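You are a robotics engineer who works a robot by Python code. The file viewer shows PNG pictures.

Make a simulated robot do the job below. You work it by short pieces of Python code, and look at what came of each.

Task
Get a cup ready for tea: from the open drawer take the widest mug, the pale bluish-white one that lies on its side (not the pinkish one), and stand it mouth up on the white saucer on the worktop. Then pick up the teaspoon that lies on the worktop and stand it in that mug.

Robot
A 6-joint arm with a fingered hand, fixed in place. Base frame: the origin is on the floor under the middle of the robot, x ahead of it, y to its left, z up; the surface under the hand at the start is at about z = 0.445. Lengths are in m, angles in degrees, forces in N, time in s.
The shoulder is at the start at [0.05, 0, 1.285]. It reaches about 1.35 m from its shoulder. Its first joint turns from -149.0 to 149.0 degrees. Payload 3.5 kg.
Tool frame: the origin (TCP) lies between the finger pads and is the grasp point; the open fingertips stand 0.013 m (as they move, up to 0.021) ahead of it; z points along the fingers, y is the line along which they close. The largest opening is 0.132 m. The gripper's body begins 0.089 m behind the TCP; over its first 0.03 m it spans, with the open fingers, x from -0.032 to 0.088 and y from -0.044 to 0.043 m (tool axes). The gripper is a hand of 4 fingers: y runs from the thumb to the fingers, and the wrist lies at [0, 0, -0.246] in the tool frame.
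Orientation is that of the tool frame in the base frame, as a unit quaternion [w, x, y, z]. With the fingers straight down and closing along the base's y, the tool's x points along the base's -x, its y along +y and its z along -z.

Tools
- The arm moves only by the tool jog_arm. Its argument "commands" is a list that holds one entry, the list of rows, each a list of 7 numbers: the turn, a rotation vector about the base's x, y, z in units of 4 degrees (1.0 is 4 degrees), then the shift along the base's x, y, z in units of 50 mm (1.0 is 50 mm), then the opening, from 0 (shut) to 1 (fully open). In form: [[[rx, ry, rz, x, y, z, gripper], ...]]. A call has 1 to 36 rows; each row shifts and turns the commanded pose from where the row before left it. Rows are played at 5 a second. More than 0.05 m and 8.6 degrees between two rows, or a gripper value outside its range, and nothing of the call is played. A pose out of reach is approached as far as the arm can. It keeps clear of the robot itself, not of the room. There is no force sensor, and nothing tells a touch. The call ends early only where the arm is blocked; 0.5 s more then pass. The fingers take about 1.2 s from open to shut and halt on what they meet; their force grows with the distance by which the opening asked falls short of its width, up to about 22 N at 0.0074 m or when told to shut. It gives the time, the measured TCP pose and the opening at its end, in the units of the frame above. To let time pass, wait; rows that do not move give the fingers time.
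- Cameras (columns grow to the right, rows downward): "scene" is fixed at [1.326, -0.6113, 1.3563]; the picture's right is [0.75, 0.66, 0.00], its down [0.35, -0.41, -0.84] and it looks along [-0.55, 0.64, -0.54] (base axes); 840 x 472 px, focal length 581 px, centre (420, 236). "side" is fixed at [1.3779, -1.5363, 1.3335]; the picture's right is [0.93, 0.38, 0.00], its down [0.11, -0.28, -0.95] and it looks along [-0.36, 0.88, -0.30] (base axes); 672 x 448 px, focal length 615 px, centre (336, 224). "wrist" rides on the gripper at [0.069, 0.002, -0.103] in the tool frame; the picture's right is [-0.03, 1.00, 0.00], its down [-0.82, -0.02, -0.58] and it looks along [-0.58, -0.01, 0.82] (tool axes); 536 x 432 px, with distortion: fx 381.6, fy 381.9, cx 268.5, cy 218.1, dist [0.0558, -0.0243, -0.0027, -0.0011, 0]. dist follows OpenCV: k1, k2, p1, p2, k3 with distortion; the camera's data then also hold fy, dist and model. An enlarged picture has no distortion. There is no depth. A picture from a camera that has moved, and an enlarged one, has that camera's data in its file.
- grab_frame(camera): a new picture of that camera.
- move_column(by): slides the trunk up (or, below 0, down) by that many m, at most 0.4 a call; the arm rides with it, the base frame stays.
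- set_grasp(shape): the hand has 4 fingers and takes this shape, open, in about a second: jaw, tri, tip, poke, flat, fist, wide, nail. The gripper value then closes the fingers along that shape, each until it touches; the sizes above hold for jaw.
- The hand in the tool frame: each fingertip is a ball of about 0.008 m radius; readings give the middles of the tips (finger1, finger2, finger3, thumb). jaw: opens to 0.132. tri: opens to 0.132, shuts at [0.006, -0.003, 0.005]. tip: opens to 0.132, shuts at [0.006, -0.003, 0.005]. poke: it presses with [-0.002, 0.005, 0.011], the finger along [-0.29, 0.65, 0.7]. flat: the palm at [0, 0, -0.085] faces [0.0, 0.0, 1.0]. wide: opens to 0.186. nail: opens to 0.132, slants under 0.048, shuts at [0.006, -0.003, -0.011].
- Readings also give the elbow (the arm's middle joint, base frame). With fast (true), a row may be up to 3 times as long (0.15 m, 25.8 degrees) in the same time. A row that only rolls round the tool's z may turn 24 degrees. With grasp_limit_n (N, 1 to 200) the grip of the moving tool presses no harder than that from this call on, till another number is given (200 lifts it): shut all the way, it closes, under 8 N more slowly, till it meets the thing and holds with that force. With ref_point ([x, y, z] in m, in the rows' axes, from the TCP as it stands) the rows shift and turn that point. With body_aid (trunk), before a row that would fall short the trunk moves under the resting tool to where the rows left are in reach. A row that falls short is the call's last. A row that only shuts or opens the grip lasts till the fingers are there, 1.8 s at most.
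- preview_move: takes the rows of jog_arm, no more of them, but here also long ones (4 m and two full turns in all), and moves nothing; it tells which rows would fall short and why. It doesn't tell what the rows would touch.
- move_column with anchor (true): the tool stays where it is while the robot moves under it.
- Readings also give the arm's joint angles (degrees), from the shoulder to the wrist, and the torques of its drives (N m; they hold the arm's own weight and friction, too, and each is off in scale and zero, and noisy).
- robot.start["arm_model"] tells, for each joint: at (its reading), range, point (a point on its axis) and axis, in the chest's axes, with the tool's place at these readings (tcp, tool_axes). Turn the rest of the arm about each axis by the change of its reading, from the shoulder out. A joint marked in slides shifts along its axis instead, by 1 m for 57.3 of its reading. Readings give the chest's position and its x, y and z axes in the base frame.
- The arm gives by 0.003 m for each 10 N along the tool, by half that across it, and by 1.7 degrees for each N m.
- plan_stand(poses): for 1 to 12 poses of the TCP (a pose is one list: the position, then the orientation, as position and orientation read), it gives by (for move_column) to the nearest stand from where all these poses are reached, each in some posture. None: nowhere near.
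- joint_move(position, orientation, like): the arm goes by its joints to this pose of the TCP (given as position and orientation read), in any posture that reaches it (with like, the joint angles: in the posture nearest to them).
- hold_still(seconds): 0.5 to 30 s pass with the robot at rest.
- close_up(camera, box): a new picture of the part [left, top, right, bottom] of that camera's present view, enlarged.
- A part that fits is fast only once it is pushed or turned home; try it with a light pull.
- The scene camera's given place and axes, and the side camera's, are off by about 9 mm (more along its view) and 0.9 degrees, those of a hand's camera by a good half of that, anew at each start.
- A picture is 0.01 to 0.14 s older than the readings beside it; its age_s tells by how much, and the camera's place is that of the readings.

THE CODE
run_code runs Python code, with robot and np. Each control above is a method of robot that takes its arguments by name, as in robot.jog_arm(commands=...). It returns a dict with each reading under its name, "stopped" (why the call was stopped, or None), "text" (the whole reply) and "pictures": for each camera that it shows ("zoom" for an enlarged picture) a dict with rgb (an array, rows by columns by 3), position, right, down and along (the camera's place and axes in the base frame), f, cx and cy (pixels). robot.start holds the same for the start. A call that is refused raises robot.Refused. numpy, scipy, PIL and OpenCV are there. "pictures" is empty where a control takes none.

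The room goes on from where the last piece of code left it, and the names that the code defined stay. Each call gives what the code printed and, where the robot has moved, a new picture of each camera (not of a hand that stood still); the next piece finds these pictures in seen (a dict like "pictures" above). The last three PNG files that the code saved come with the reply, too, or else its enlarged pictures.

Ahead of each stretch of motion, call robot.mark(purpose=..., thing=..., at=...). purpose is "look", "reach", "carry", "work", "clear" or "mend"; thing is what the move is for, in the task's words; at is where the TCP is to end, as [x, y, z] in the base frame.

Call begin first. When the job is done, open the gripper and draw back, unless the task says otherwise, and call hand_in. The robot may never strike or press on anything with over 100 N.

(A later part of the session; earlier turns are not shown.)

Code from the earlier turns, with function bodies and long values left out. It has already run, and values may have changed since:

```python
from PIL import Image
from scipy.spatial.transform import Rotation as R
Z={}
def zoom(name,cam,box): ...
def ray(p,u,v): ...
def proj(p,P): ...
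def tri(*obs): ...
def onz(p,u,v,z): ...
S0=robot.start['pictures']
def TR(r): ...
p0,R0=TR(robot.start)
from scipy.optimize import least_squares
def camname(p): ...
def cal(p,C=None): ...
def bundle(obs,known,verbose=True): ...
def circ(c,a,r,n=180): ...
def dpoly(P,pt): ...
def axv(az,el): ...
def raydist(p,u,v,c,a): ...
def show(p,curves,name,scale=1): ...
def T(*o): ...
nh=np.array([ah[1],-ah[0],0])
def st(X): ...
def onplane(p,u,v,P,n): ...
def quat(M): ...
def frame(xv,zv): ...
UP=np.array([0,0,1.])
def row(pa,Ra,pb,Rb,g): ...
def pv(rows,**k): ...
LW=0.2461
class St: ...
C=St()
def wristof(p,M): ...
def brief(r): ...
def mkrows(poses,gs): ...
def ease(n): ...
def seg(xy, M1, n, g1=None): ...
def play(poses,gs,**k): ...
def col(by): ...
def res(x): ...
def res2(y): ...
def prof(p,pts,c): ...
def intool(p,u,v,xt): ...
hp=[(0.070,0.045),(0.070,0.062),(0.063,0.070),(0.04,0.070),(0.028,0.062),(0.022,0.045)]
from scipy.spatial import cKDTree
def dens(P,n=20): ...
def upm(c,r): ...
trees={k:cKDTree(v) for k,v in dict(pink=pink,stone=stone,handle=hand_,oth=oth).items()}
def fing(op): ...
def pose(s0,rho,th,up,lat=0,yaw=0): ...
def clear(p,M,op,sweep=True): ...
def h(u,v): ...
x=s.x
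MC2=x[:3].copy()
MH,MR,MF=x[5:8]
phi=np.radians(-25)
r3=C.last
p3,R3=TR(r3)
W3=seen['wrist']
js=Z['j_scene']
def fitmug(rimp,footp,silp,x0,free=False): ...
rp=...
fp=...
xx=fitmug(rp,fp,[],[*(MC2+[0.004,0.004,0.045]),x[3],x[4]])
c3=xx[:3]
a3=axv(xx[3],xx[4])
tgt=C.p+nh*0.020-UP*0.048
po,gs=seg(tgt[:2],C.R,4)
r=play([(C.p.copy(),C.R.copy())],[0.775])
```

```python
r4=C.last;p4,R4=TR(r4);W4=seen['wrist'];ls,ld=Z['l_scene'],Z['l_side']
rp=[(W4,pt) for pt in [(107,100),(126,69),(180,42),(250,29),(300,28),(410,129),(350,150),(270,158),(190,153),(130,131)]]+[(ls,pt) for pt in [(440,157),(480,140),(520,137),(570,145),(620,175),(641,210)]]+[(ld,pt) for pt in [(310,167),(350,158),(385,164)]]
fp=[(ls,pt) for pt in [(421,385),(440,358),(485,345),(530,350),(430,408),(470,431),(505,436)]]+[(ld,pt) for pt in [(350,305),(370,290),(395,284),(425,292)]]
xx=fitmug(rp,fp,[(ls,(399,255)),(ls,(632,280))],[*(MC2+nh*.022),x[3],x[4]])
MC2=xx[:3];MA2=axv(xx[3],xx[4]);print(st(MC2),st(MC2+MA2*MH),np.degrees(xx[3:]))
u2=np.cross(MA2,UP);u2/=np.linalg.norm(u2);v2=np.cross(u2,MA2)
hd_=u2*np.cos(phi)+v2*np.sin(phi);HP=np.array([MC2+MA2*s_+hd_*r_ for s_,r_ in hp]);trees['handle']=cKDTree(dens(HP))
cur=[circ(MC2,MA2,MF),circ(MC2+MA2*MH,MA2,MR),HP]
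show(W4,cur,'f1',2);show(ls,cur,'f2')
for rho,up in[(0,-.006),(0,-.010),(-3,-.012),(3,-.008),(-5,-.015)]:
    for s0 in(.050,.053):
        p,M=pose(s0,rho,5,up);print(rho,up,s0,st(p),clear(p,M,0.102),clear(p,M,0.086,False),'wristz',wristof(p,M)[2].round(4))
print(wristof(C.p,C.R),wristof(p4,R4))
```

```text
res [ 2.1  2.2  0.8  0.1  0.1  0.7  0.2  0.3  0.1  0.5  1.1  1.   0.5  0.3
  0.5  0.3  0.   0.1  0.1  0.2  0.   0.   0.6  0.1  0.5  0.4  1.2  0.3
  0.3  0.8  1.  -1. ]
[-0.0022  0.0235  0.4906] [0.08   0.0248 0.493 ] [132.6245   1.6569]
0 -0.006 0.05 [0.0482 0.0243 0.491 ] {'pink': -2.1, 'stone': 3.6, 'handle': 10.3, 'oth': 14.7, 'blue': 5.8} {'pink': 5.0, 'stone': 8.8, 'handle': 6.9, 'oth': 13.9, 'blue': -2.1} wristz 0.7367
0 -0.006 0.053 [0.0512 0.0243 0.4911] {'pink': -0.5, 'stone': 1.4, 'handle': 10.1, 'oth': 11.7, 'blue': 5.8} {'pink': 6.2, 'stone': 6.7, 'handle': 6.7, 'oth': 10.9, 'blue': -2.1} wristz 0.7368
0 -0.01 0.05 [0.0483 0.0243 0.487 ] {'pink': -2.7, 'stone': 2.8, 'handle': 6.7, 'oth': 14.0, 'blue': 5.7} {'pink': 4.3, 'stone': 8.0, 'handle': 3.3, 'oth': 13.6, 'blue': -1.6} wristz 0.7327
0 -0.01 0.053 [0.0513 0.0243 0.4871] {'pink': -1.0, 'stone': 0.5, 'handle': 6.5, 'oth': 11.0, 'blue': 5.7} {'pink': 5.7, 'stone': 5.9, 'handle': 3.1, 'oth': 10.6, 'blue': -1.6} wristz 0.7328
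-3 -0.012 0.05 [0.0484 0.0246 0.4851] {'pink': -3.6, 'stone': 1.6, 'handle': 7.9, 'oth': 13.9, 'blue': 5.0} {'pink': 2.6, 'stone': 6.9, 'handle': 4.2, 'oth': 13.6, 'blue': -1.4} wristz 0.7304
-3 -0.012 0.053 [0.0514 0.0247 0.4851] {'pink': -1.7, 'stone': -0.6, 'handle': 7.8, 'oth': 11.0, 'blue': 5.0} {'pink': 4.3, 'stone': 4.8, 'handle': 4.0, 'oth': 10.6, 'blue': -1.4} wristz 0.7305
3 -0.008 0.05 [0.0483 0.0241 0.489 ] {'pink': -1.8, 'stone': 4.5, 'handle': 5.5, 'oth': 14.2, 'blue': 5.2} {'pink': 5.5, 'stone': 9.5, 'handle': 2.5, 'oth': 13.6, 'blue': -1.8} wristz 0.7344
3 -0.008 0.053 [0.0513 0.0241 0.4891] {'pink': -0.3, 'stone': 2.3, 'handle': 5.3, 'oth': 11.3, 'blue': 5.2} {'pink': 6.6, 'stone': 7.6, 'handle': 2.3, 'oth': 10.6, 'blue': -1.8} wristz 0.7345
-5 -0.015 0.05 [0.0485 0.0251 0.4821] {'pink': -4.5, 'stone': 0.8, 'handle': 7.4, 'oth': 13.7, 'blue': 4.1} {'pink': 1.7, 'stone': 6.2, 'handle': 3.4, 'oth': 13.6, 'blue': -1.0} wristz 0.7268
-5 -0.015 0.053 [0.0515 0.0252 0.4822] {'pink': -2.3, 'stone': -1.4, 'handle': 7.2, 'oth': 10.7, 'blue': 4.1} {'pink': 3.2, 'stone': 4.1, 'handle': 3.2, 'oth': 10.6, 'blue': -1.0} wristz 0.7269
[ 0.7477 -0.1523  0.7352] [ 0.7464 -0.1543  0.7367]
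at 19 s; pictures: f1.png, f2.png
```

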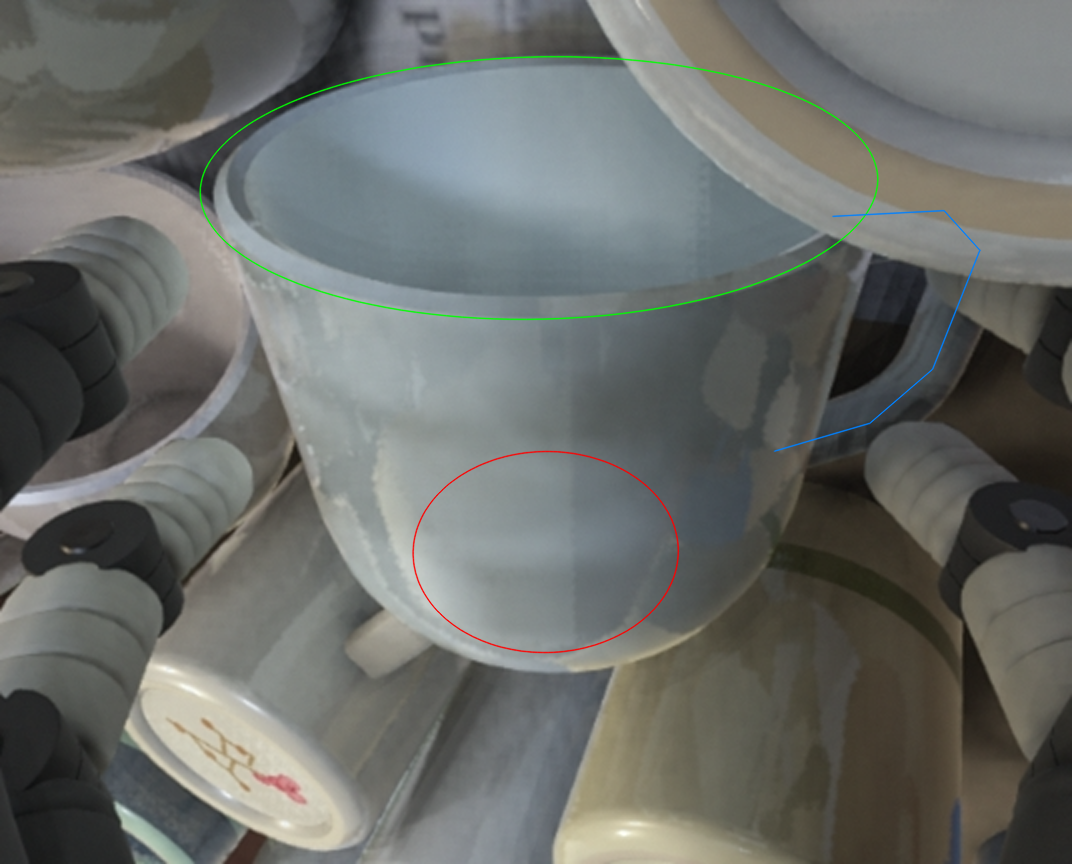

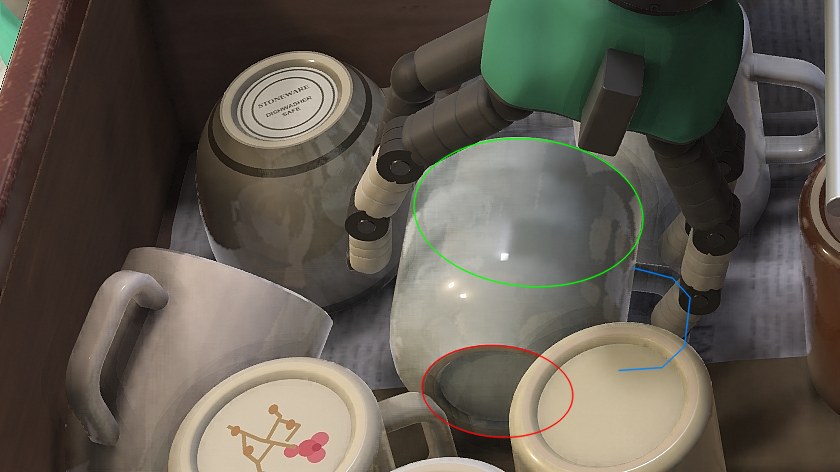

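```python
pg,Rg=pose(0.053,1,5,-0.009,lat=0.003)
po,gs=seg(pg[:2],Rg,8)
for p,M in po: print(st(p),clear(p+UP*.0015,M,0.102,False))
print(clear(pg,Rg,0.102,False))
robot.mark(purpose='mend',thing='pale bluish-white mug',at=[float(v) for v in pg])
r=play(po,gs)
dz=wristof(pg,Rg)[2]-0.7368;print(dz)
r=col(dz);print(r['fingertips'],r['joint torques'])
zoom('m_scene','scene',[200,360,355,460])
```

```text
[0.0509 0.0327 0.5069] {'pink': 19.1, 'stone': 18.1, 'handle': 7.1, 'oth': 15.9, 'blue': 5.2}
[0.051  0.0317 0.5034] {'pink': 15.4, 'stone': 15.2, 'handle': 5.9, 'oth': 15.8, 'blue': 3.6}
[0.0511 0.0304 0.4989] {'pink': 10.8, 'stone': 11.6, 'handle': 4.9, 'oth': 14.4, 'blue': 2.2}
[0.0512 0.0293 0.4947] {'pink': 6.8, 'stone': 8.9, 'handle': 4.9, 'oth': 13.2, 'blue': 1.7}
[0.0513 0.0284 0.4917] {'pink': 4.4, 'stone': 7.0, 'handle': 6.0, 'oth': 12.4, 'blue': 1.9}
[0.0513 0.0277 0.4901] {'pink': 3.2, 'stone': 5.6, 'handle': 7.9, 'oth': 12.2, 'blue': 2.4}
[0.0513 0.0274 0.4896] {'pink': 2.4, 'stone': 4.2, 'handle': 9.6, 'oth': 12.2, 'blue': 2.8}
[0.0513 0.0272 0.4895] {'pink': 2.2, 'stone': 3.7, 'handle': 10.3, 'oth': 12.2, 'blue': 3.0}
{'pink': 1.8, 'stone': 3.0, 'handle': 7.6, 'oth': 11.6, 'blue': 3.2}
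t 21.4 stopped None p [ 0.6841 -0.2316  0.4907] err [-0.0009 -0.0003  0.0012] rot [-0.03  0.29 -0.13] open 0.1017 q [19.1, 0.0, 5.3, 5.3, -2.6, -87.7, -61.7] chest 0.7367
-0.003079422787807262
t 22.0 stopped None p [ 0.6838 -0.2308  0.4861] err [-0.0012  0.0005 -0.0004] rot [-0.03  0.29 -0.13] open 0.1017 q [19.1, 0.0, 5.3, 5.3, -2.6, -87.7, -61.7] chest 0.7329
[[0.0189, 0.0593, 0.006], [-0.0175, 0.0584, 0.006], [-0.0182, -0.0592, 0.0048], [0.0178, -0.0596, 0.005]] [-0.09, 0.0, 0.06, -0.28, -0.05, 0.02, 0.0]
at 22 s; pictures: scene, wrist, side, m_scene.png
```

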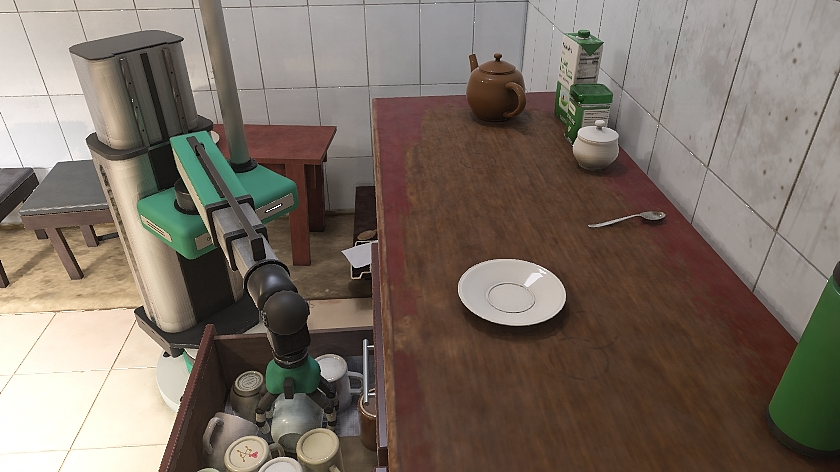

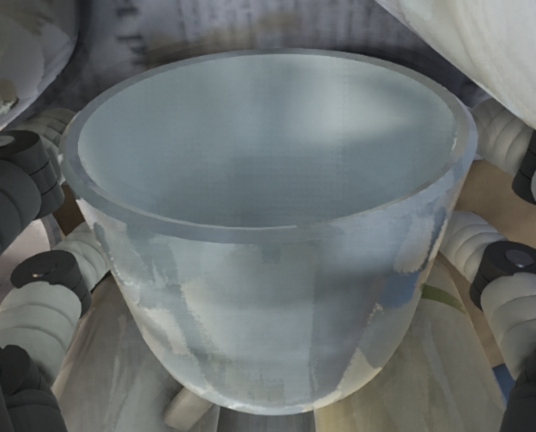

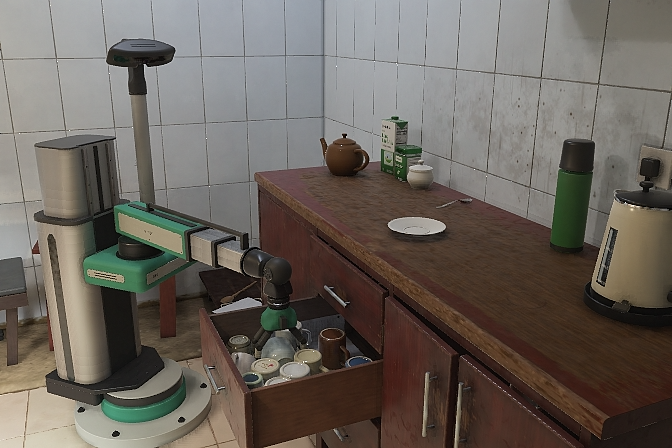

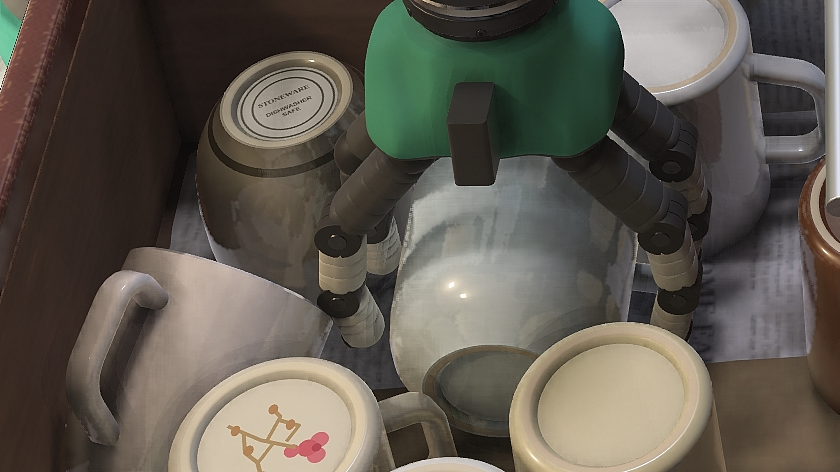

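```python
r=play([(C.p.copy(),C.R.copy())],[0.0]);print(r['fingertips']);o1=r['opening']
robot.mark(purpose='carry',thing='pale bluish-white mug',at=[0.99,-0.056,0.892])
if o1>0.08:
    r=col(0.04);print(r['fingertips'])
    if abs(r['opening']-o1)<0.003:
        r=col(0.18);print(r['fingertips'],r['joint torques'])
zoom('n_scene','scene',[200,280,400,460])
```

```text
t 24.3 stopped None p [ 0.684  -0.2306  0.4861] err [-0.001   0.0007 -0.0004] rot [ 0.01  0.39 -0.13] open 0.0811 q [19.1, 0.0, 5.3, 5.3, -2.6, -87.8, -61.7] chest 0.7331
[[0.0182, 0.0476, 0.0044], [-0.0183, 0.0477, 0.0062], [-0.0177, -0.0494, 0.005], [0.018, -0.0503, 0.0051]]
t 25.4 stopped None p [ 0.6838 -0.233   0.5272] err [-0.0012 -0.0017  0.0007] rot [-0.03  0.29  0.02] open 0.081 q [19.1, 0.0, 5.3, 5.3, -2.6, -87.8, -61.7] chest 0.7747
[[0.0182, 0.0476, 0.0044], [-0.0183, 0.0477, 0.0062], [-0.0177, -0.0494, 0.005], [0.018, -0.0503, 0.0051]]
t 28.0 stopped None p [ 0.6846 -0.2307  0.7066] err [-0.0004  0.0006  0.0001] rot [ 0.29 -0.11 -0.11] open 0.081 q [19.2, 0.0, 5.3, 5.3, -2.2, -87.5, -61.8] chest 0.9539
[[0.0182, 0.0476, 0.0044], [-0.0183, 0.0477, 0.0062], [-0.0177, -0.0494, 0.005], [0.018, -0.0503, 0.0051]] [-0.26, 0.02, -0.05, 0.07, -0.08, 0.11, 0.01]
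at 28 s; pictures: scene, wrist, side, n_scene.png
```

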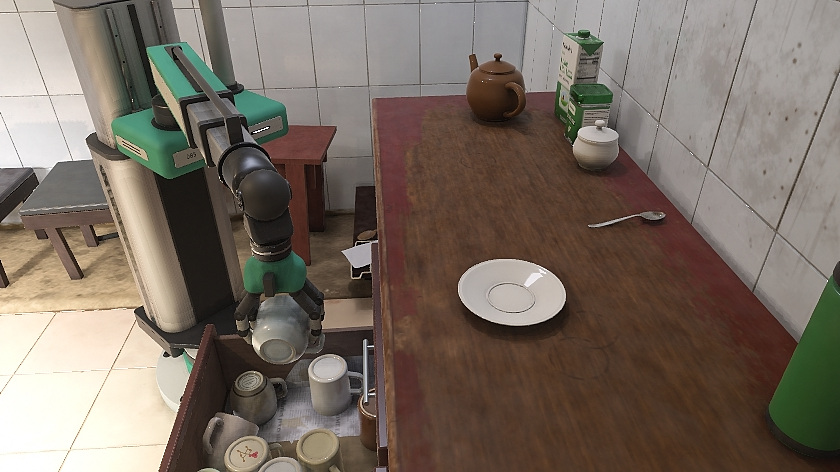

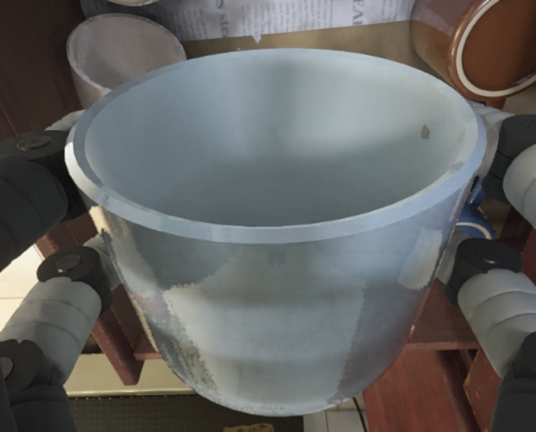

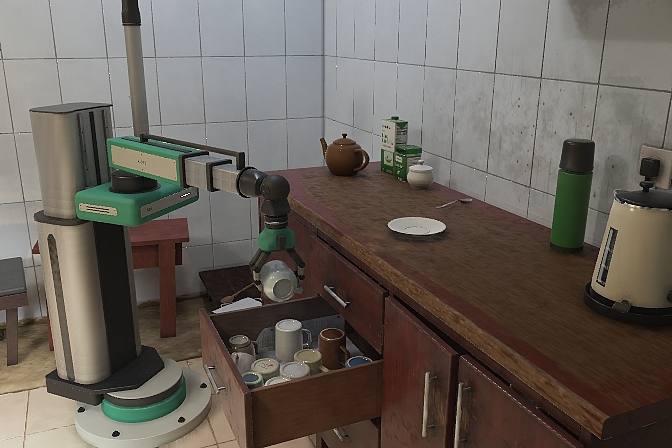

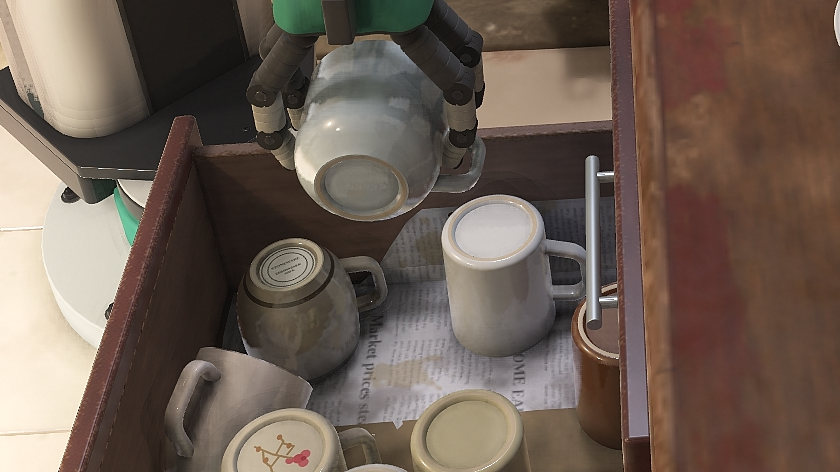

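```python
r5=C.last;p5,R5=TR(r5);W5=seen['wrist']
zoom('o_scene','scene',[225,280,345,370]);zoom('o_side','side',[235,240,325,310]);zoom('o_saucer','side',[380,200,455,250])
```

```text
at 28 s; pictures: o_scene.png, o_side.png, o_saucer.png
```

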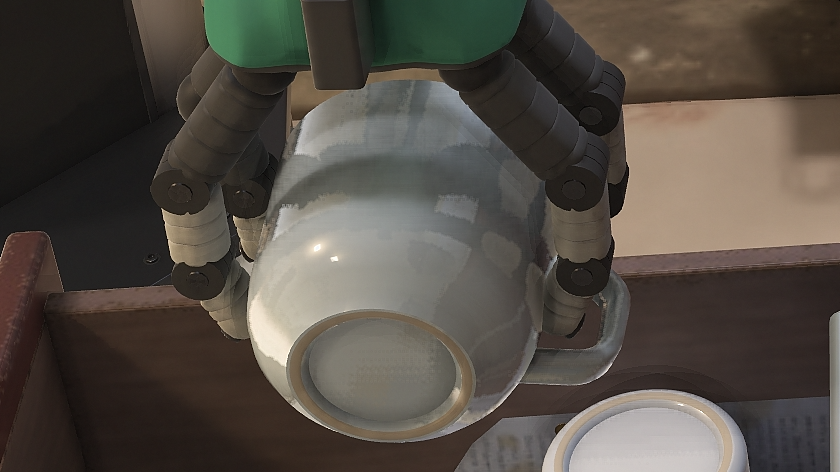

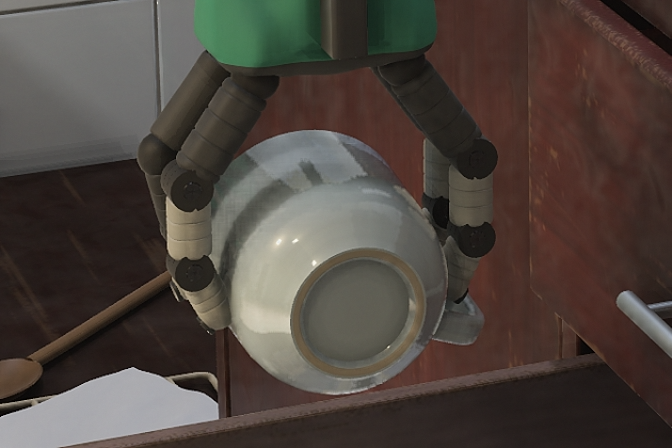

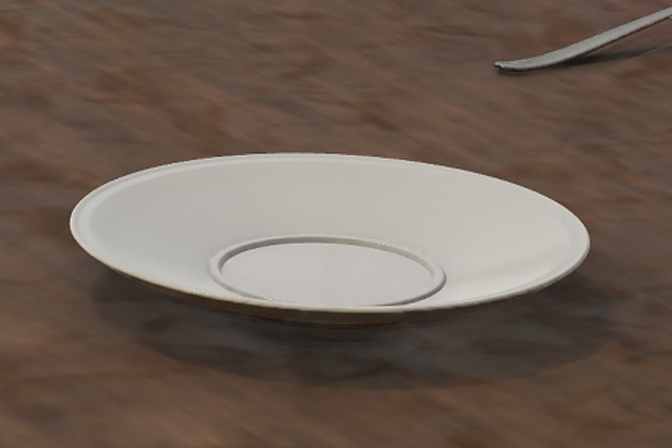

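```python
os_,od=Z['o_scene'],Z['o_side']
rp=[(W5,pt) for pt in [(65,150),(80,113),(130,79),(200,55),(280,48),(360,54),(430,75),(475,106),(487,140),(465,185),(400,221),(320,240),(260,243),(180,236),(110,210),(75,182)]]+[(os_,pt) for pt in [(305,117),(335,95),(400,80),(440,82)]]+[(od,pt) for pt in [(245,151),(280,134),(315,130),(355,139),(385,160)]]
fp=[(os_,pt) for pt in [(286,368),(305,330),(345,311),(390,311),(440,328),(468,358),(476,388),(455,424),(400,441),(345,434),(303,407)]]+[(od,pt) for pt in [(290,320),(305,280),(340,253),(370,247),(405,260),(427,300),(415,345),(385,371),(350,379),(315,367),(297,346)]]
xx=fitmug(rp,fp,[],[*(MC2+UP*.22),xx[3],xx[4],MH,MR,MF],free=True)
c5=xx[:3];a5=axv(xx[3],xx[4]);print(st(c5),np.degrees(xx[3:5]),xx[5:])
cT=R5.T@(c5-p5);aT=R5.T@a5;print('in tool',cT,aT, 'by cmd',C.R.T@(c5-C.p),C.R.T@a5)
def fitc(pts,x0):
    def f(x):
        o=[]
        for p,pt in pts: q=cal(p);o.append(dpoly(proj(q,circ(x[:3],UP,x[3],360)),np.array(pt))/q['f']*np.linalg.norm(x[:3]-q['position']))
        return np.array(o)*1000
    s=least_squares(f,x0,x_scale=[.01]*4,loss='soft_l1');print(s.x,f(s.x).round(1));return s.x
ss,sd=Z['a_saucer_scene'],Z['o_saucer'];w0=S0['wrist']
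SR=fitc([(ss,pt) for pt in [(100,215),(135,135),(230,75),(370,50),(520,75),(640,140),(705,255),(670,345),(560,408),(420,425),(270,395),(150,320)]]+[(sd,pt) for pt in [(70,222),(110,180),(290,153),(480,177),(590,245),(520,295),(340,312),(150,282)]]+[(w0,pt) for pt in [(344,340),(478,328),(420,293),(400,376)]],[1,-.056,.855,.075])
SW=fitc([(ss,pt) for pt in [(259,255),(290,205),(380,180),(470,199),(534,275),(505,327),(410,354),(310,328)]]+[(sd,pt) for pt in [(209,268),(240,243),(310,235),(400,248),(446,278)]],[1,-.056,.84,.034])
SI=fitc([(ss,pt) for pt in [(275,255),(300,214),(380,192),(460,208),(517,270)]]+[(sd,pt) for pt in [(221,270),(250,250),(310,242),(400,255),(433,278)]],[1,-.056,.837,.03])
X,e=T((S0['scene'],373,98),(S0['side'],255,173));print('worktop corner',X,e)
```

```text
res [0.  0.3 0.1 0.4 0.1 0.3 0.5 0.2 0.2 0.4 0.1 0.1 0.1 0.1 0.2 0.1 0.1 0.5
 0.4 0.6 0.2 0.1 0.5 0.8 0.6 0.1 0.3 0.5 0.  0.1 0.4 0.1 0.4 0.3 0.2 0.4
 0.1 0.1 0.1 0.  0.4 0.  0.7 0.8 0.4 0.4 0.5]
[-0.002   0.0261  0.712 ] [133.4575   1.5823] [0.0817 0.0456 0.0279]
in tool [-0.0542 -0.0004 -0.0024] [ 0.9964 -0.0163 -0.0831] by cmd [-0.0535 -0.0004 -0.0024] [ 0.9962 -0.0145 -0.0856]
[ 1.0003 -0.0561  0.8506  0.0744] [0.6 0.4 0.7 0.  0.2 0.2 0.3 0.2 0.2 0.1 0.2 0.2 0.2 0.4 0.1 0.8 0.2 0.3
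 0.3 0.3 0.6 1.4 1.3 1.3]
[ 1.0002 -0.0563  0.8376  0.0342] [0.1 0.1 0.1 0.2 0.1 0.2 0.1 0.2 0.3 0.2 0.1 0.4 0. ]
[ 1.0001 -0.056   0.8366  0.0304] [0.1 0.2 0.  0.1 0.2 0.  0.2 0.1 0.1 0.1]
worktop corner [0.2599 0.4098 0.8256] [0.0016, 0.0016]
at 28 s; pictures: none, as the robot has not moved
```

```python
def Rj(phi,q4,q5,q6,K=np.eye(3)):
    return (R.from_euler('z',phi,degrees=True)*R.from_euler('x',q4,degrees=True)*R.from_euler('y',-q5,degrees=True)*R.from_euler('x',q6,degrees=True)).as_matrix()@K
KK=Rj(-18.02,0,-90,-108.02).T@R0
print(KK.round(3));print(np.degrees(R.from_matrix(Rj(-19.2,-2.2,-87.5,-61.8,KK)@R5.T).as_rotvec()))
def ik(p,M,near):
    W=wristof(p,M);phi=np.degrees(np.arctan2(W[1],W[0]-.05));ext=np.hypot(W[1],W[0]-.05)
    e=R.from_matrix(R.from_euler('z',-phi,degrees=True).as_matrix()@M@KK.T).as_euler('XYX',degrees=True)
    c=[np.array([e[0],-e[1],e[2]]),np.array([e[0]+180,e[1],e[2]+180])]
    c=[near+(q-near+180)%360-180 for q in c];q=min(c,key=lambda q:np.abs(q-near).sum())
    return phi,ext,q
def upright(hdeg,aT):
    hv=axv(np.radians(hdeg),0)
    A=frame([0,0,1],aT);B=frame(hv,UP)
    return B@A.T
WELL=np.array([1.0002,-0.0562,0.836])
cT=np.array([-0.0539,-0.0004,-0.0024]);aT=np.array([0.9963,-0.0155,-0.084]);aT/=np.linalg.norm(aT)
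ph0,ex0,q0=ik(C.p,C.R,np.array([-2,-87,-62.]));print(ph0,ex0,q0)
for hh in(-40,-30,-25,-15,20,44):
    M=upright(hh,aT);p=WELL-M@cT;print(hh,p,wristof(p,M),ik(p,M,np.array([-60 if hh<0 else 60,-30,60.])))
NN=np.array([0.694,0.72,0])
for pt in [(373,98),(379,300),(386,470)]: X=onz(cal(S0['scene']),*pt,0.83);print(X,X@NN)
for pt in [(612,140),(700,235),(800,343)]: X=onz(cal(S0['scene']),*pt,0.83);print('back',X,X@NN)
for nm,pt in [('teapot',(497,112)),('sugar',(595,163)),('box',(588,138)),('thermos',(805,432))]: print(nm,onz(cal(S0['scene']),*pt,0.83))
```

```text
[[-0. -0.  1.]
 [ 1. -0.  0.]
 [ 0.  1.  0.]]
[-0.0565 -0.0043  0.0833]
-19.115242769037177 0.6651117140452272 [ -2.4626 -87.5277 -61.7447]
-40 [ 1.0047 -0.0616  0.8895] [0.8168 0.096  0.9102] (np.float64(7.138217657083845), np.float64(0.7728365140388966), array([-83.4393, -47.3259, 176.4337]))
-30 [ 1.0056 -0.0607  0.8895] [0.7932 0.0619 0.9102] (np.float64(4.759844549192423), np.float64(0.7457686072161094), array([-81.5891, -35.0506, 173.9894]))
-25 [ 1.0059 -0.0602  0.8895] [0.7837 0.0434 0.9102] (np.float64(3.384685678789879), np.float64(0.7349747613468286), array([-79.9442, -28.7572, 172.0548]))
-15 [ 1.0066 -0.0592  0.8895] [0.7697 0.0043 0.9102] (np.float64(0.34101004461331685), np.float64(0.7197006123489009), array([-72.3258, -16.0627, 163.8665]))
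20 [ 1.0071 -0.055   0.8895] [ 0.7767 -0.1389  0.9102] (np.float64(-10.81893208606382), np.float64(0.7398339718917154), array([ 80.6559, -31.1567,   8.9065]))
44 [ 1.006  -0.0523  0.8895] [ 0.8296 -0.2226  0.9102] (np.float64(-15.937506420862082), np.float64(0.8107987067760394), array([ 84.4367, -60.0547,   3.6749]))
[0.2652 0.4039 0.83  ] 0.47485333627872034
[ 0.857  -0.1756  0.83  ] 0.4683345903412484
[ 1.0547 -0.3664  0.83  ] 0.4681749155428319
back [0.86   0.5547 0.83  ] 0.9962443579942998
back [1.1427 0.2907 0.83  ] 1.002341607775031
back [1.3299 0.1158 0.83  ] 1.006327903038157
teapot [0.5697 0.53   0.83  ]
sugar [0.8851 0.4255 0.83  ]
box [0.8145 0.5306 0.83  ]
thermos [ 1.368  -0.0338  0.83  ]
at 28 s; pictures: none, as the robot has not moved
```

```python
mugT=np.vstack([circ(cT+aT*s_,aT,r_,24) for s_,r_ in[(0,.028),(.008,.038),(.025,.046),(.05,.046),(.082,.046)]]+[np.array([cT+aT*s_+r_*np.array([0,np.cos(.5),np.sin(.5)]) for s_,r_ in[(.02,.06),(.035,.078),(.07,.078)]])])
handT=np.array([[sx*.029,sy*.068,z] for sx in(1,-1) for sy in(1,-1) for z in(0.01,-.02,-.055)]+[[-.056,0,-.104],[-.056,0,-.134],[.093,.015,-.127],[.093,-.015,-.127],[.078,0,-.107]]+[[sx*.045,sy*.045,z] for sx in(1,-1) for sy in(1,-1) for z in(-.09,-.2,-.25)])
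def room(P):
    dn=0.465-P@NN;dz=P[:,2]-0.831
    d1=np.where((dn>0)&(dz>0),np.hypot(dn,dz),np.maximum(dn,dz))
    dr=np.linalg.norm(P[:,:2]-WELL[:2],axis=1)-.075;dz=P[:,2]-.852
    d2=np.where((dr>0)&(dz>0),np.hypot(dr,dz),np.maximum(dr,dz))
    dn=0.433-P@NN;dz=np.abs(P[:,2]-.673)-.007
    d3=np.where((dn>0)&(dz>0),np.hypot(dn,dz),np.maximum(dn,dz))
    return min(d1.min(),d2.min(),d3.min())
def ss_(u,a,b): t=np.clip((u-a)/(b-a),0,1);return t*t*(3-2*t)
def swing(hh,dz,n,a4,b5,bump,aw,b4=1):
    M1=upright(hh,aT);p1_=WELL-M1@cT;W1=wristof(p1_,M1);W0=wristof(C.p,C.R)+UP*dz;W1[2]=W0[2]
    ph1,ex1,q1=ik(p1_,M1,np.array([60,-30,10.]));out=[]
    for u in np.arange(1,n+1)/n:
        W=W0+(W1-W0)*ss_(u,aw,1);ph=np.degrees(np.arctan2(W[1],W[0]-.05))
        q4=q0[0]+(q1[0]-q0[0])*ss_(u,a4,b4);q6=q0[2]+(q1[2]-q0[2])*ss_(u,a4*.5,b4)
        q5=q0[1]+(q1[1]+bump-q0[1])*ss_(u,0,b5)-bump*ss_(u,b5,1)
        M=Rj(ph,q4,q5,q6,KK);out.append((W+LW*M[:,2],M))
    return out
allT=np.vstack([mugT,handT])
for hh in(8,15,25):
  for dz in(0,.04,.07):
    for bump in(0,8):
        po=swing(hh,dz,26,.25,.55,bump,.5,.85)
        cl=[room(p+allT@M.T) for p,M in po]
        print(hh,dz,bump,np.round(min(cl),3),int(np.argmin(cl)),ik(*po[-1],np.array([60,-30,10.]))[2].round(0))
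```

```text
8 0 0 -0.009 8 [ 72. -16.  18.]
8 0 8 0.001 7 [ 72. -16.  18.]
8 0.04 0 0.006 7 [ 72. -16.  18.]
8 0.04 8 0.005 7 [ 72. -16.  18.]
8 0.07 0 0.018 7 [ 72. -16.  18.]
8 0.07 8 0.016 6 [ 72. -16.  18.]
15 0 0 -0.02 14 [ 78. -25.  11.]
15 0 8 -0.009 8 [ 78. -25.  11.]
15 0.04 0 -0.002 8 [ 78. -25.  11.]
15 0.04 8 0.006 7 [ 78. -25.  11.]
15 0.07 0 0.013 7 [ 78. -25.  11.]
15 0.07 8 0.016 7 [ 78. -25.  11.]
25 0 0 -0.039 13 [ 82. -37.   7.]
25 0 8 -0.028 13 [ 82. -37.   7.]
25 0.04 0 -0.018 11 [ 82. -37.   7.]
25 0.04 8 -0.01 12 [ 82. -37.   7.]
25 0.07 0 -0.001 11 [ 82. -37.   7.]
25 0.07 8 0.01 10 [ 82. -37.   7.]
at 28 s; pictures: none, as the robot has not moved
```

```python
def swing2(hh,n,a4,b5,bump,aw,back,b4):
    M1=upright(hh,aT);p1_=WELL-M1@cT;W1=wristof(p1_,M1);W0=wristof(C.p,C.R);W1[2]=W0[2]
    ph1,ex1,q1=ik(p1_,M1,np.array([60,-30,10.]));out=[]
    for u in np.arange(1,n+1)/n:
        ph=ph0+(ph1-ph0)*ss_(u,aw,1)
        ex=ex0-back*ss_(u,0,aw)+(ex1-ex0+back)*ss_(u,aw,1)
        W=np.array([.05+ex*np.cos(np.radians(ph)),ex*np.sin(np.radians(ph)),W0[2]])
        q4=q0[0]+(q1[0]-q0[0])*ss_(u,a4,b4);q6=q0[2]+(q1[2]-q0[2])*ss_(u,a4*.5,b4)
        q5=q0[1]+(q1[1]+bump-q0[1])*ss_(u,0,b5)-bump*ss_(u,b5,1)
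        M=Rj(ph,q4,q5,q6,KK);out.append((W+LW*M[:,2],M))
    return out
for hh in(12,18,25):
  for back in(.10,.15):
    for a4,b4 in((.2,.75),(.3,.8)):
        po=swing2(hh,32,a4,.5,0,.55,back,b4)
        cl=[room(p+allT@M.T) for p,M in po];rw=np.array(mkrows(po,[0]*len(po)))
        print(hh,back,a4,np.round(min(cl),3),int(np.argmin(cl)),'maxrot',(4*np.linalg.norm(rw[:,:3],axis=1).max()).round(1),'maxstep',(.05*np.linalg.norm(rw[:,3:6],axis=1).max()).round(3))
```

```text
12 0.1 0.2 0.008 10 maxrot 12.1 maxstep 0.024
12 0.1 0.3 0.007 19 maxrot 12.4 maxstep 0.023
12 0.15 0.2 0.02 15 maxrot 12.1 maxstep 0.026
12 0.15 0.3 0.012 19 maxrot 12.4 maxstep 0.027
18 0.1 0.2 -0.004 17 maxrot 11.8 maxstep 0.022
18 0.1 0.3 -0.008 17 maxrot 12.3 maxstep 0.023
18 0.15 0.2 0.007 15 maxrot 11.8 maxstep 0.025
18 0.15 0.3 -0.002 19 maxrot 12.3 maxstep 0.026
25 0.1 0.2 -0.019 15 maxrot 11.5 maxstep 0.022
25 0.1 0.3 -0.018 19 maxrot 12.0 maxstep 0.024
25 0.15 0.2 -0.003 14 maxrot 11.5 maxstep 0.025
25 0.15 0.3 -0.011 19 maxrot 12.0 maxstep 0.027
at 28 s; pictures: none, as the robot has not moved
```

```python
from scipy.optimize import minimize
from math import comb
def bez(Pc,u): n=len(Pc)-1;return sum(comb(n,i)*((1-u)**(n-i)*u**i)[:,None]*Pc[i] for i in range(n+1))
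def fk(J,Wz):
    Ms=(R.from_euler('z',J[:,0:1],degrees=True)*R.from_euler('XYX',np.c_[J[:,2],-J[:,3],J[:,4]],degrees=True)).as_matrix()@KK
    W=np.c_[.05+J[:,1]*np.cos(np.radians(J[:,0])),J[:,1]*np.sin(np.radians(J[:,0])),np.full(len(J),Wz)]
    return W+LW*Ms[:,:,2],Ms,W
def jof(p,M,near): ph,ex,q=ik(p,M,np.array(near,float));return np.r_[ph,ex,q]
SC=np.array([10,.1,30,30,30])
def optpath(J0,J1,Wz,pts,roomf,marg,nc=3):
    u=np.linspace(0,1,30)
    def ctrl(v): return np.vstack([J0,np.linspace(J0,J1,nc+2)[1:-1]+v.reshape(nc,5)*SC,J1])
    def cost(v):
        J=bez(ctrl(v),u);P,Ms,W=fk(J,Wz)
        cl=np.array([roomf(p+pts@M.T) for p,M in zip(P,Ms)])
        mg=np.minimum(marg,np.minimum(cl[0]+u*.2,cl[-1]+(1-u)*.05))
        dJ=np.diff(J,axis=0)/[20,.25,70,70,90]
        return 30*(dJ**2).sum()+30*(np.diff(P,axis=0)**2).sum()/.3**2+3e4*(np.maximum(0,mg-cl)**2).sum()+1e4*(np.maximum(0,.50-J[:,1])**2).sum()+.05*(np.maximum(0,18-np.abs(J[:,3]))**2).sum()
    s=minimize(cost,np.zeros(nc*5),method='L-BFGS-B',options=dict(maxiter=80,eps=1e-4));return ctrl(s.x),s.fun
def resample(Pc,Wz,rot=7.5,tr=.035,nmax=36):
    u=np.linspace(0,1,600);J=bez(Pc,u);P,Ms,W=fk(J,Wz)
    dr=np.degrees(R.from_matrix(Ms[1:]@Ms[:-1].transpose(0,2,1)).magnitude())/rot;dt=np.linalg.norm(np.diff(P,axis=0),axis=1)/tr
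    dj=np.abs(np.diff(J[:,2:],axis=0)).max(1)/9
    L=np.r_[0,np.cumsum(np.maximum(np.maximum(dr,dt),dj))];n=min(nmax,int(np.ceil(L[-1]))+4)
    w=np.minimum(1,np.minimum(np.arange(1,n+1)/3.5,np.arange(n,0,-1)/4.5));l=np.cumsum(w)/w.sum()*L[-1]
    J=bez(Pc,np.interp(l,L,u));P,Ms,W=fk(J,Wz);return list(zip(P,Ms)),J
J0=jof(C.p,C.R,[-2,-87,-62]);Wz=wristof(C.p,C.R)[2];OP={}
for hh in(15,25):
    M1=upright(hh,aT);p1_=WELL-M1@cT;J1=jof(p1_,M1,[60,-30,10])
    Pc,f=optpath(J0,J1,Wz,allT,room,.035);po,J=resample(Pc,Wz);OP[hh]=(po,J)
    print(hh,f,len(po));print(np.c_[J,[p for p,M in po],[room(p+allT@M.T) for p,M in po]].round(3)[::2])
```

```text
15 10.489756501854854 30
[[-19.328   0.663  -1.649 -86.22  -60.628   0.689  -0.232   0.707   0.054]
 [-20.392   0.653   2.653 -79.648 -55.508   0.708  -0.232   0.71    0.039]
 [-21.793   0.639   9.107 -70.595 -49.157   0.733  -0.234   0.723   0.041]
 [-23.015   0.626  15.894 -61.885 -43.326   0.757  -0.236   0.743   0.039]
 [-24.011   0.615  22.948 -53.596 -37.764   0.777  -0.239   0.77    0.035]
 [-24.739   0.606  30.255 -45.782 -32.319   0.793  -0.245   0.8     0.039]
 [-25.147   0.599  37.818 -38.515 -26.88    0.806  -0.251   0.831   0.039]
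 [-25.162   0.595  45.644 -31.904 -21.349   0.817  -0.258   0.861   0.039]
 [-24.673   0.596  53.728 -26.126 -15.635   0.829  -0.262   0.888   0.036]
 [-23.507   0.602  62.011 -21.484  -9.641   0.844  -0.258   0.91    0.04 ]
 [-21.38    0.617  70.275 -18.511  -3.281   0.868  -0.241   0.926   0.042]
 [-17.953   0.644  77.538 -18.141   3.228   0.908  -0.199   0.936   0.047]
 [-14.48    0.675  80.877 -20.083   7.678   0.949  -0.146   0.939   0.033]
 [-11.436   0.706  80.859 -22.775  10.347   0.983  -0.093   0.937   0.031]
 [ -9.722   0.726  79.073 -24.494  11.279   1.003  -0.062   0.933   0.027]]
25 10.196526930138683 28
[[-19.419   0.664  -1.284 -86.491 -60.764   0.689  -0.231   0.707   0.053]
 [-20.968   0.659   4.815 -81.76  -56.035   0.706  -0.229   0.709   0.038]
 [-23.089   0.651  13.646 -75.995 -49.75    0.725  -0.227   0.72    0.039]
 [-25.057   0.642  22.629 -70.873 -43.697   0.743  -0.225   0.737   0.041]
 [-26.806   0.635  31.699 -66.196 -37.764   0.759  -0.225   0.761   0.038]
 [-28.27    0.629  40.838 -61.856 -31.872   0.773  -0.228   0.788   0.04 ]
 [-29.359   0.624  50.038 -57.79  -25.948   0.787  -0.231   0.818   0.037]
 [-29.922   0.623  59.286 -53.957 -19.915   0.801  -0.235   0.85    0.036]
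 [-29.677   0.626  68.532 -50.33  -13.657   0.818  -0.235   0.883   0.041]
 [-27.949   0.639  77.583 -46.861  -6.947   0.845  -0.223   0.913   0.035]
 [-23.751   0.667  84.193 -43.885  -0.544   0.891  -0.185   0.935   0.048]
 [-19.218   0.698  85.631 -41.979   3.117   0.936  -0.135   0.94    0.034]
 [-15.049   0.728  84.367 -39.949   5.514   0.976  -0.086   0.937   0.03 ]
 [-12.623   0.747  82.55  -37.981   6.897   1.001  -0.059   0.932   0.027]]
at 28 s; pictures: none, as the robot has not moved
```

```python
po,J=OP[25];gs=[0.0]*len(po);rw=np.array(mkrows(po,gs))
print((4*np.linalg.norm(rw[:,:3],axis=1)).round(1),(.05*np.linalg.norm(rw[:,3:6],axis=1)).max())
r=pv(rw)
if 'every row' in r['text']:
    robot.mark(purpose='carry',thing='pale bluish-white mug',at=[float(v) for v in po[-1][0]-UP*.043])
    r=play(po,gs);print(r['fingertips'],r['joint torques'])
    zoom('p_scene','scene',[430,200,590,335]);zoom('p_side','side',[365,170,477,245])
```

```text
[2.1 4.1 6.2 7.2 7.2 7.2 7.2 7.2 7.2 7.2 7.2 7.2 7.2 7.2 7.2 7.2 7.2 7.2
 7.2 7.  4.9 3.2 2.2 1.5 1.  0.6 0.5 0.3] 0.03352226846475411
   every row is in reach
t 34.5 stopped None p [ 1.0075 -0.0546  0.9335] err [ 0.0005 -0.0002  0.0021] rot [ 0.09 -0.02 -0.2 ] open 0.0806 q [12.2, 0.0, 7.8, 7.8, 82.0, -37.4, 7.3] chest 0.9532
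[[0.0182, 0.0476, 0.0044], [-0.018, 0.0481, 0.0049], [-0.0176, -0.0487, 0.0055], [0.018, -0.0503, 0.0051]] [0.16, 0.0, -0.16, 0.17, 1.17, 0.13, 0.02]
at 35 s; pictures: scene, wrist, side, p_scene.png, p_side.png
```

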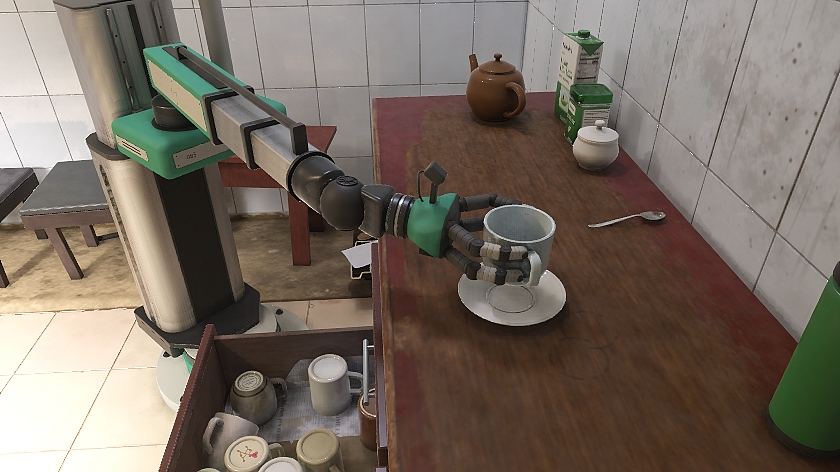

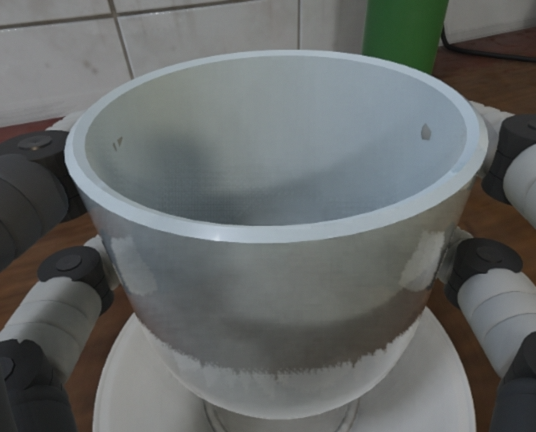

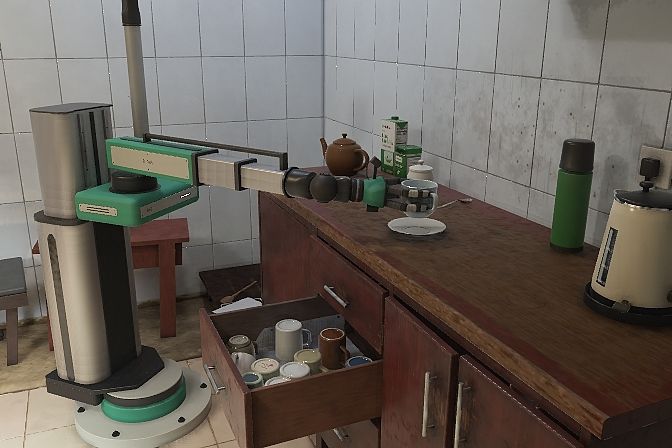

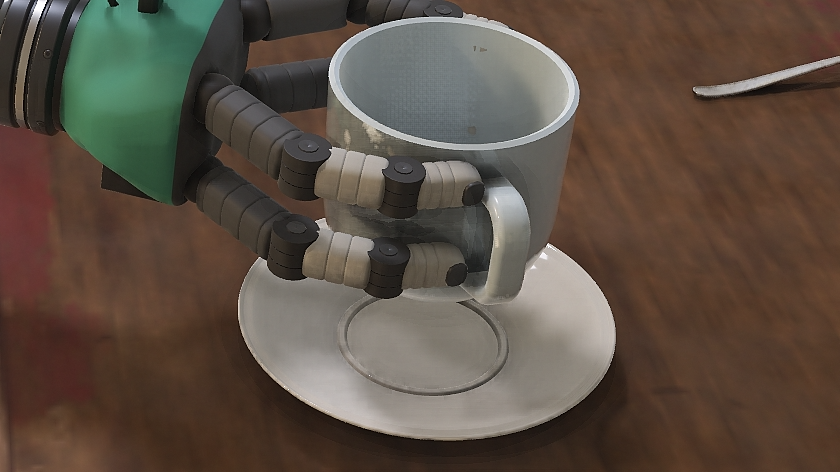

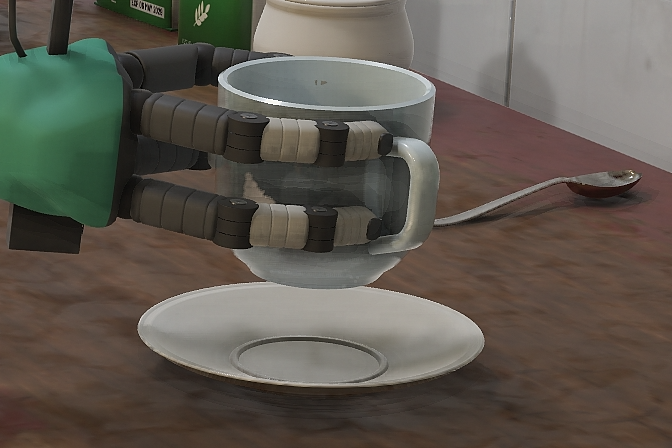

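```python
r6=C.last;p6,R6=TR(r6);W6=seen['wrist'];ps,pd=Z['p_scene'],Z['p_side']
zoom('p_w','wrist',[80,290,490,432])
c6=p6+R6@cT;a6=R6@aT;print(c6,a6)
cur=[circ(c6,a6,.0279),circ(c6+a6*.0817,a6,.0456),circ(SR[:3],UP,SR[3]),circ(SW[:3],UP,SW[3])]
show(ps,cur,'f1');show(pd,cur,'f2');show(W6,cur,'f3',2)
rs_=[(ps,pt) for pt in [(328,75),(345,42),(390,21),(440,17),(500,27),(555,53),(579,92),(560,127),(510,147),(470,150),(410,141),(355,115)]]+[(pd,pt) for pt in [(217,80),(240,64),(300,55),(370,60),(420,73),(436,91),(400,107),(340,110),(270,104),(232,93)]]
print('rim by fixed cams');RM=fitc(rs_,[*(c6+a6*.0817),.0456])
print('saucer by wrist');
pts=[(W6,pt) for pt in [(93,428),(100,380),(118,338),(133,315),(428,307),(450,340),(467,380),(475,428)]]
def f(x): return np.array([dpoly(proj(cal(p),circ(np.array([x[0],x[1],SR[2]]),UP,x[2],360)),np.array(pt)) for p,pt in pts])
s=least_squares(f,[1,-.056,.0744],x_scale=[.01]*3);print(s.x,f(s.x))
```

```text
[ 1.0007 -0.0563  0.88  ] [-0.0003 -0.0016  1.    ]
rim by fixed cams
[ 1.0025 -0.0571  0.962   0.046 ] [0.3 0.2 0.5 0.1 0.5 0.6 0.4 0.3 0.4 0.1 0.4 0.8 0.2 0.2 1.  0.4 0.1 0.2
 0.7 0.2 0.2 0. ]
saucer by wrist
[ 0.9986 -0.0574  0.073 ] [0.0964 0.2465 0.3086 0.167  0.6395 0.3263 0.2016 0.0277]
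at 35 s; pictures: f1.png, f2.png, f3.png
```

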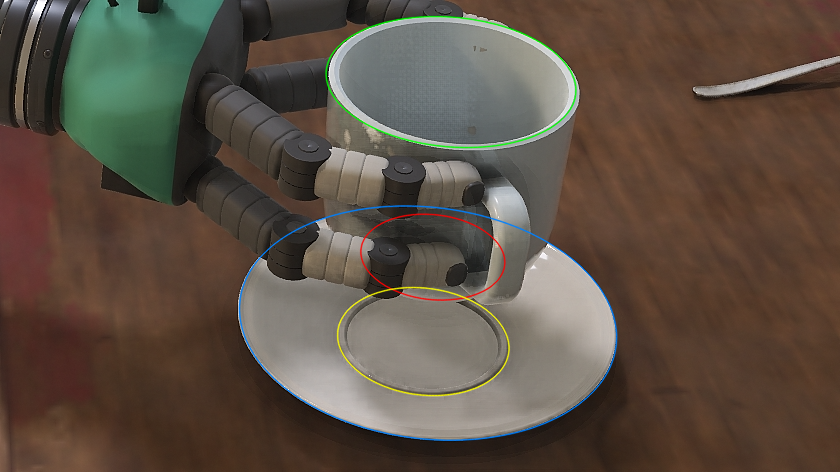

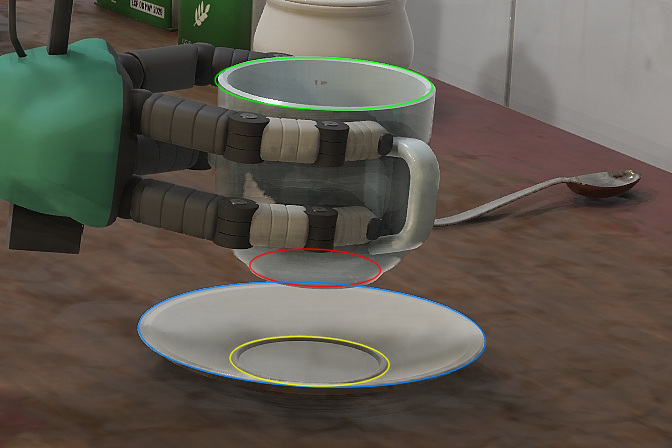

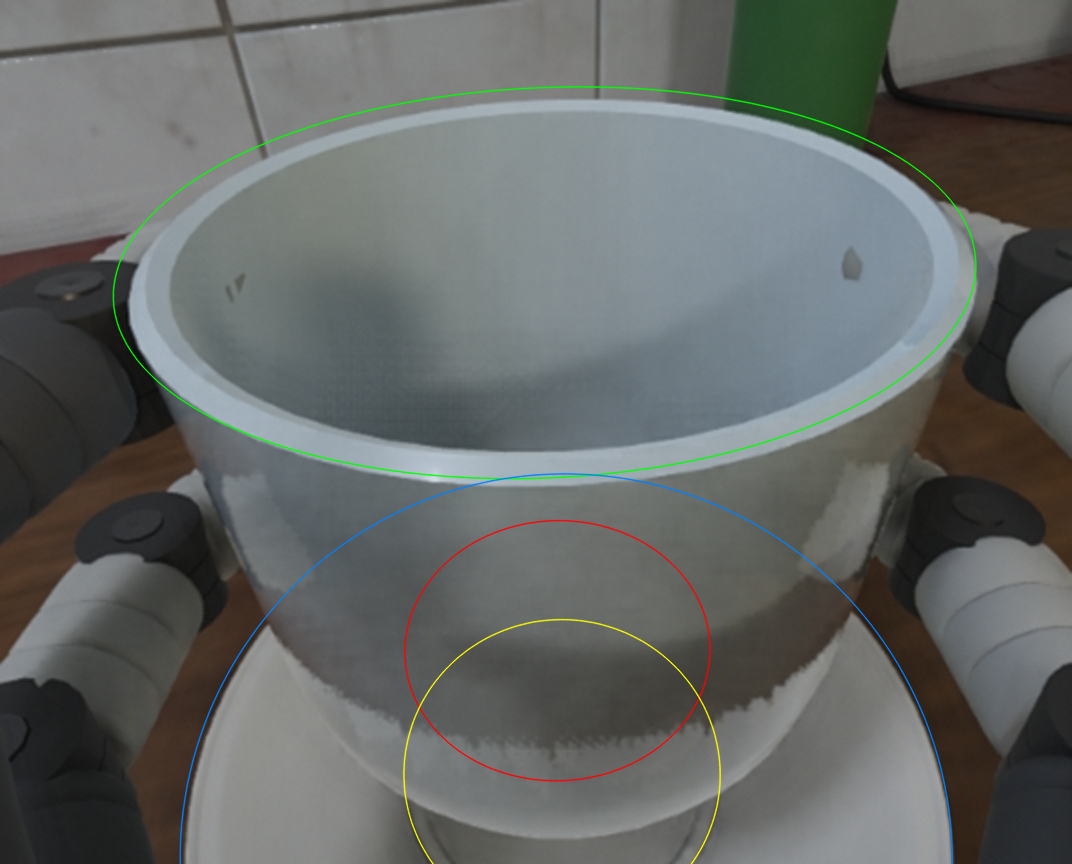

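```python
po,gs=seg((C.p+[-0.0018,0.0004,0])[:2],C.R,1)
play(po,gs)
r=col(-0.039);print(r['joint torques'])
zoom('q_scene','scene',[445,220,585,330]);zoom('q_side','side',[375,185,465,245])
```

```text
t 35.0 stopped None p [ 1.0057 -0.0539  0.9322] err [0.0005 0.0001 0.0008] rot [ 0.09 -0.02 -0.2 ] open 0.0806 q [12.2, 0.0, 7.7, 7.7, 82.0, -37.4, 7.3] chest 0.9532
t 36.1 stopped None p [ 1.0041 -0.0546  0.8944] err [-0.0011 -0.0006  0.002 ] rot [ 0.11 -0.09 -0.02] open 0.0806 q [12.1, 0.0, 7.7, 7.7, 82.2, -37.3, 7.2] chest 0.9136
[0.0, 0.01, -0.11, -0.22, 1.11, 0.19, 0.05]
at 36 s; pictures: scene, wrist, side, q_scene.png, q_side.png
```

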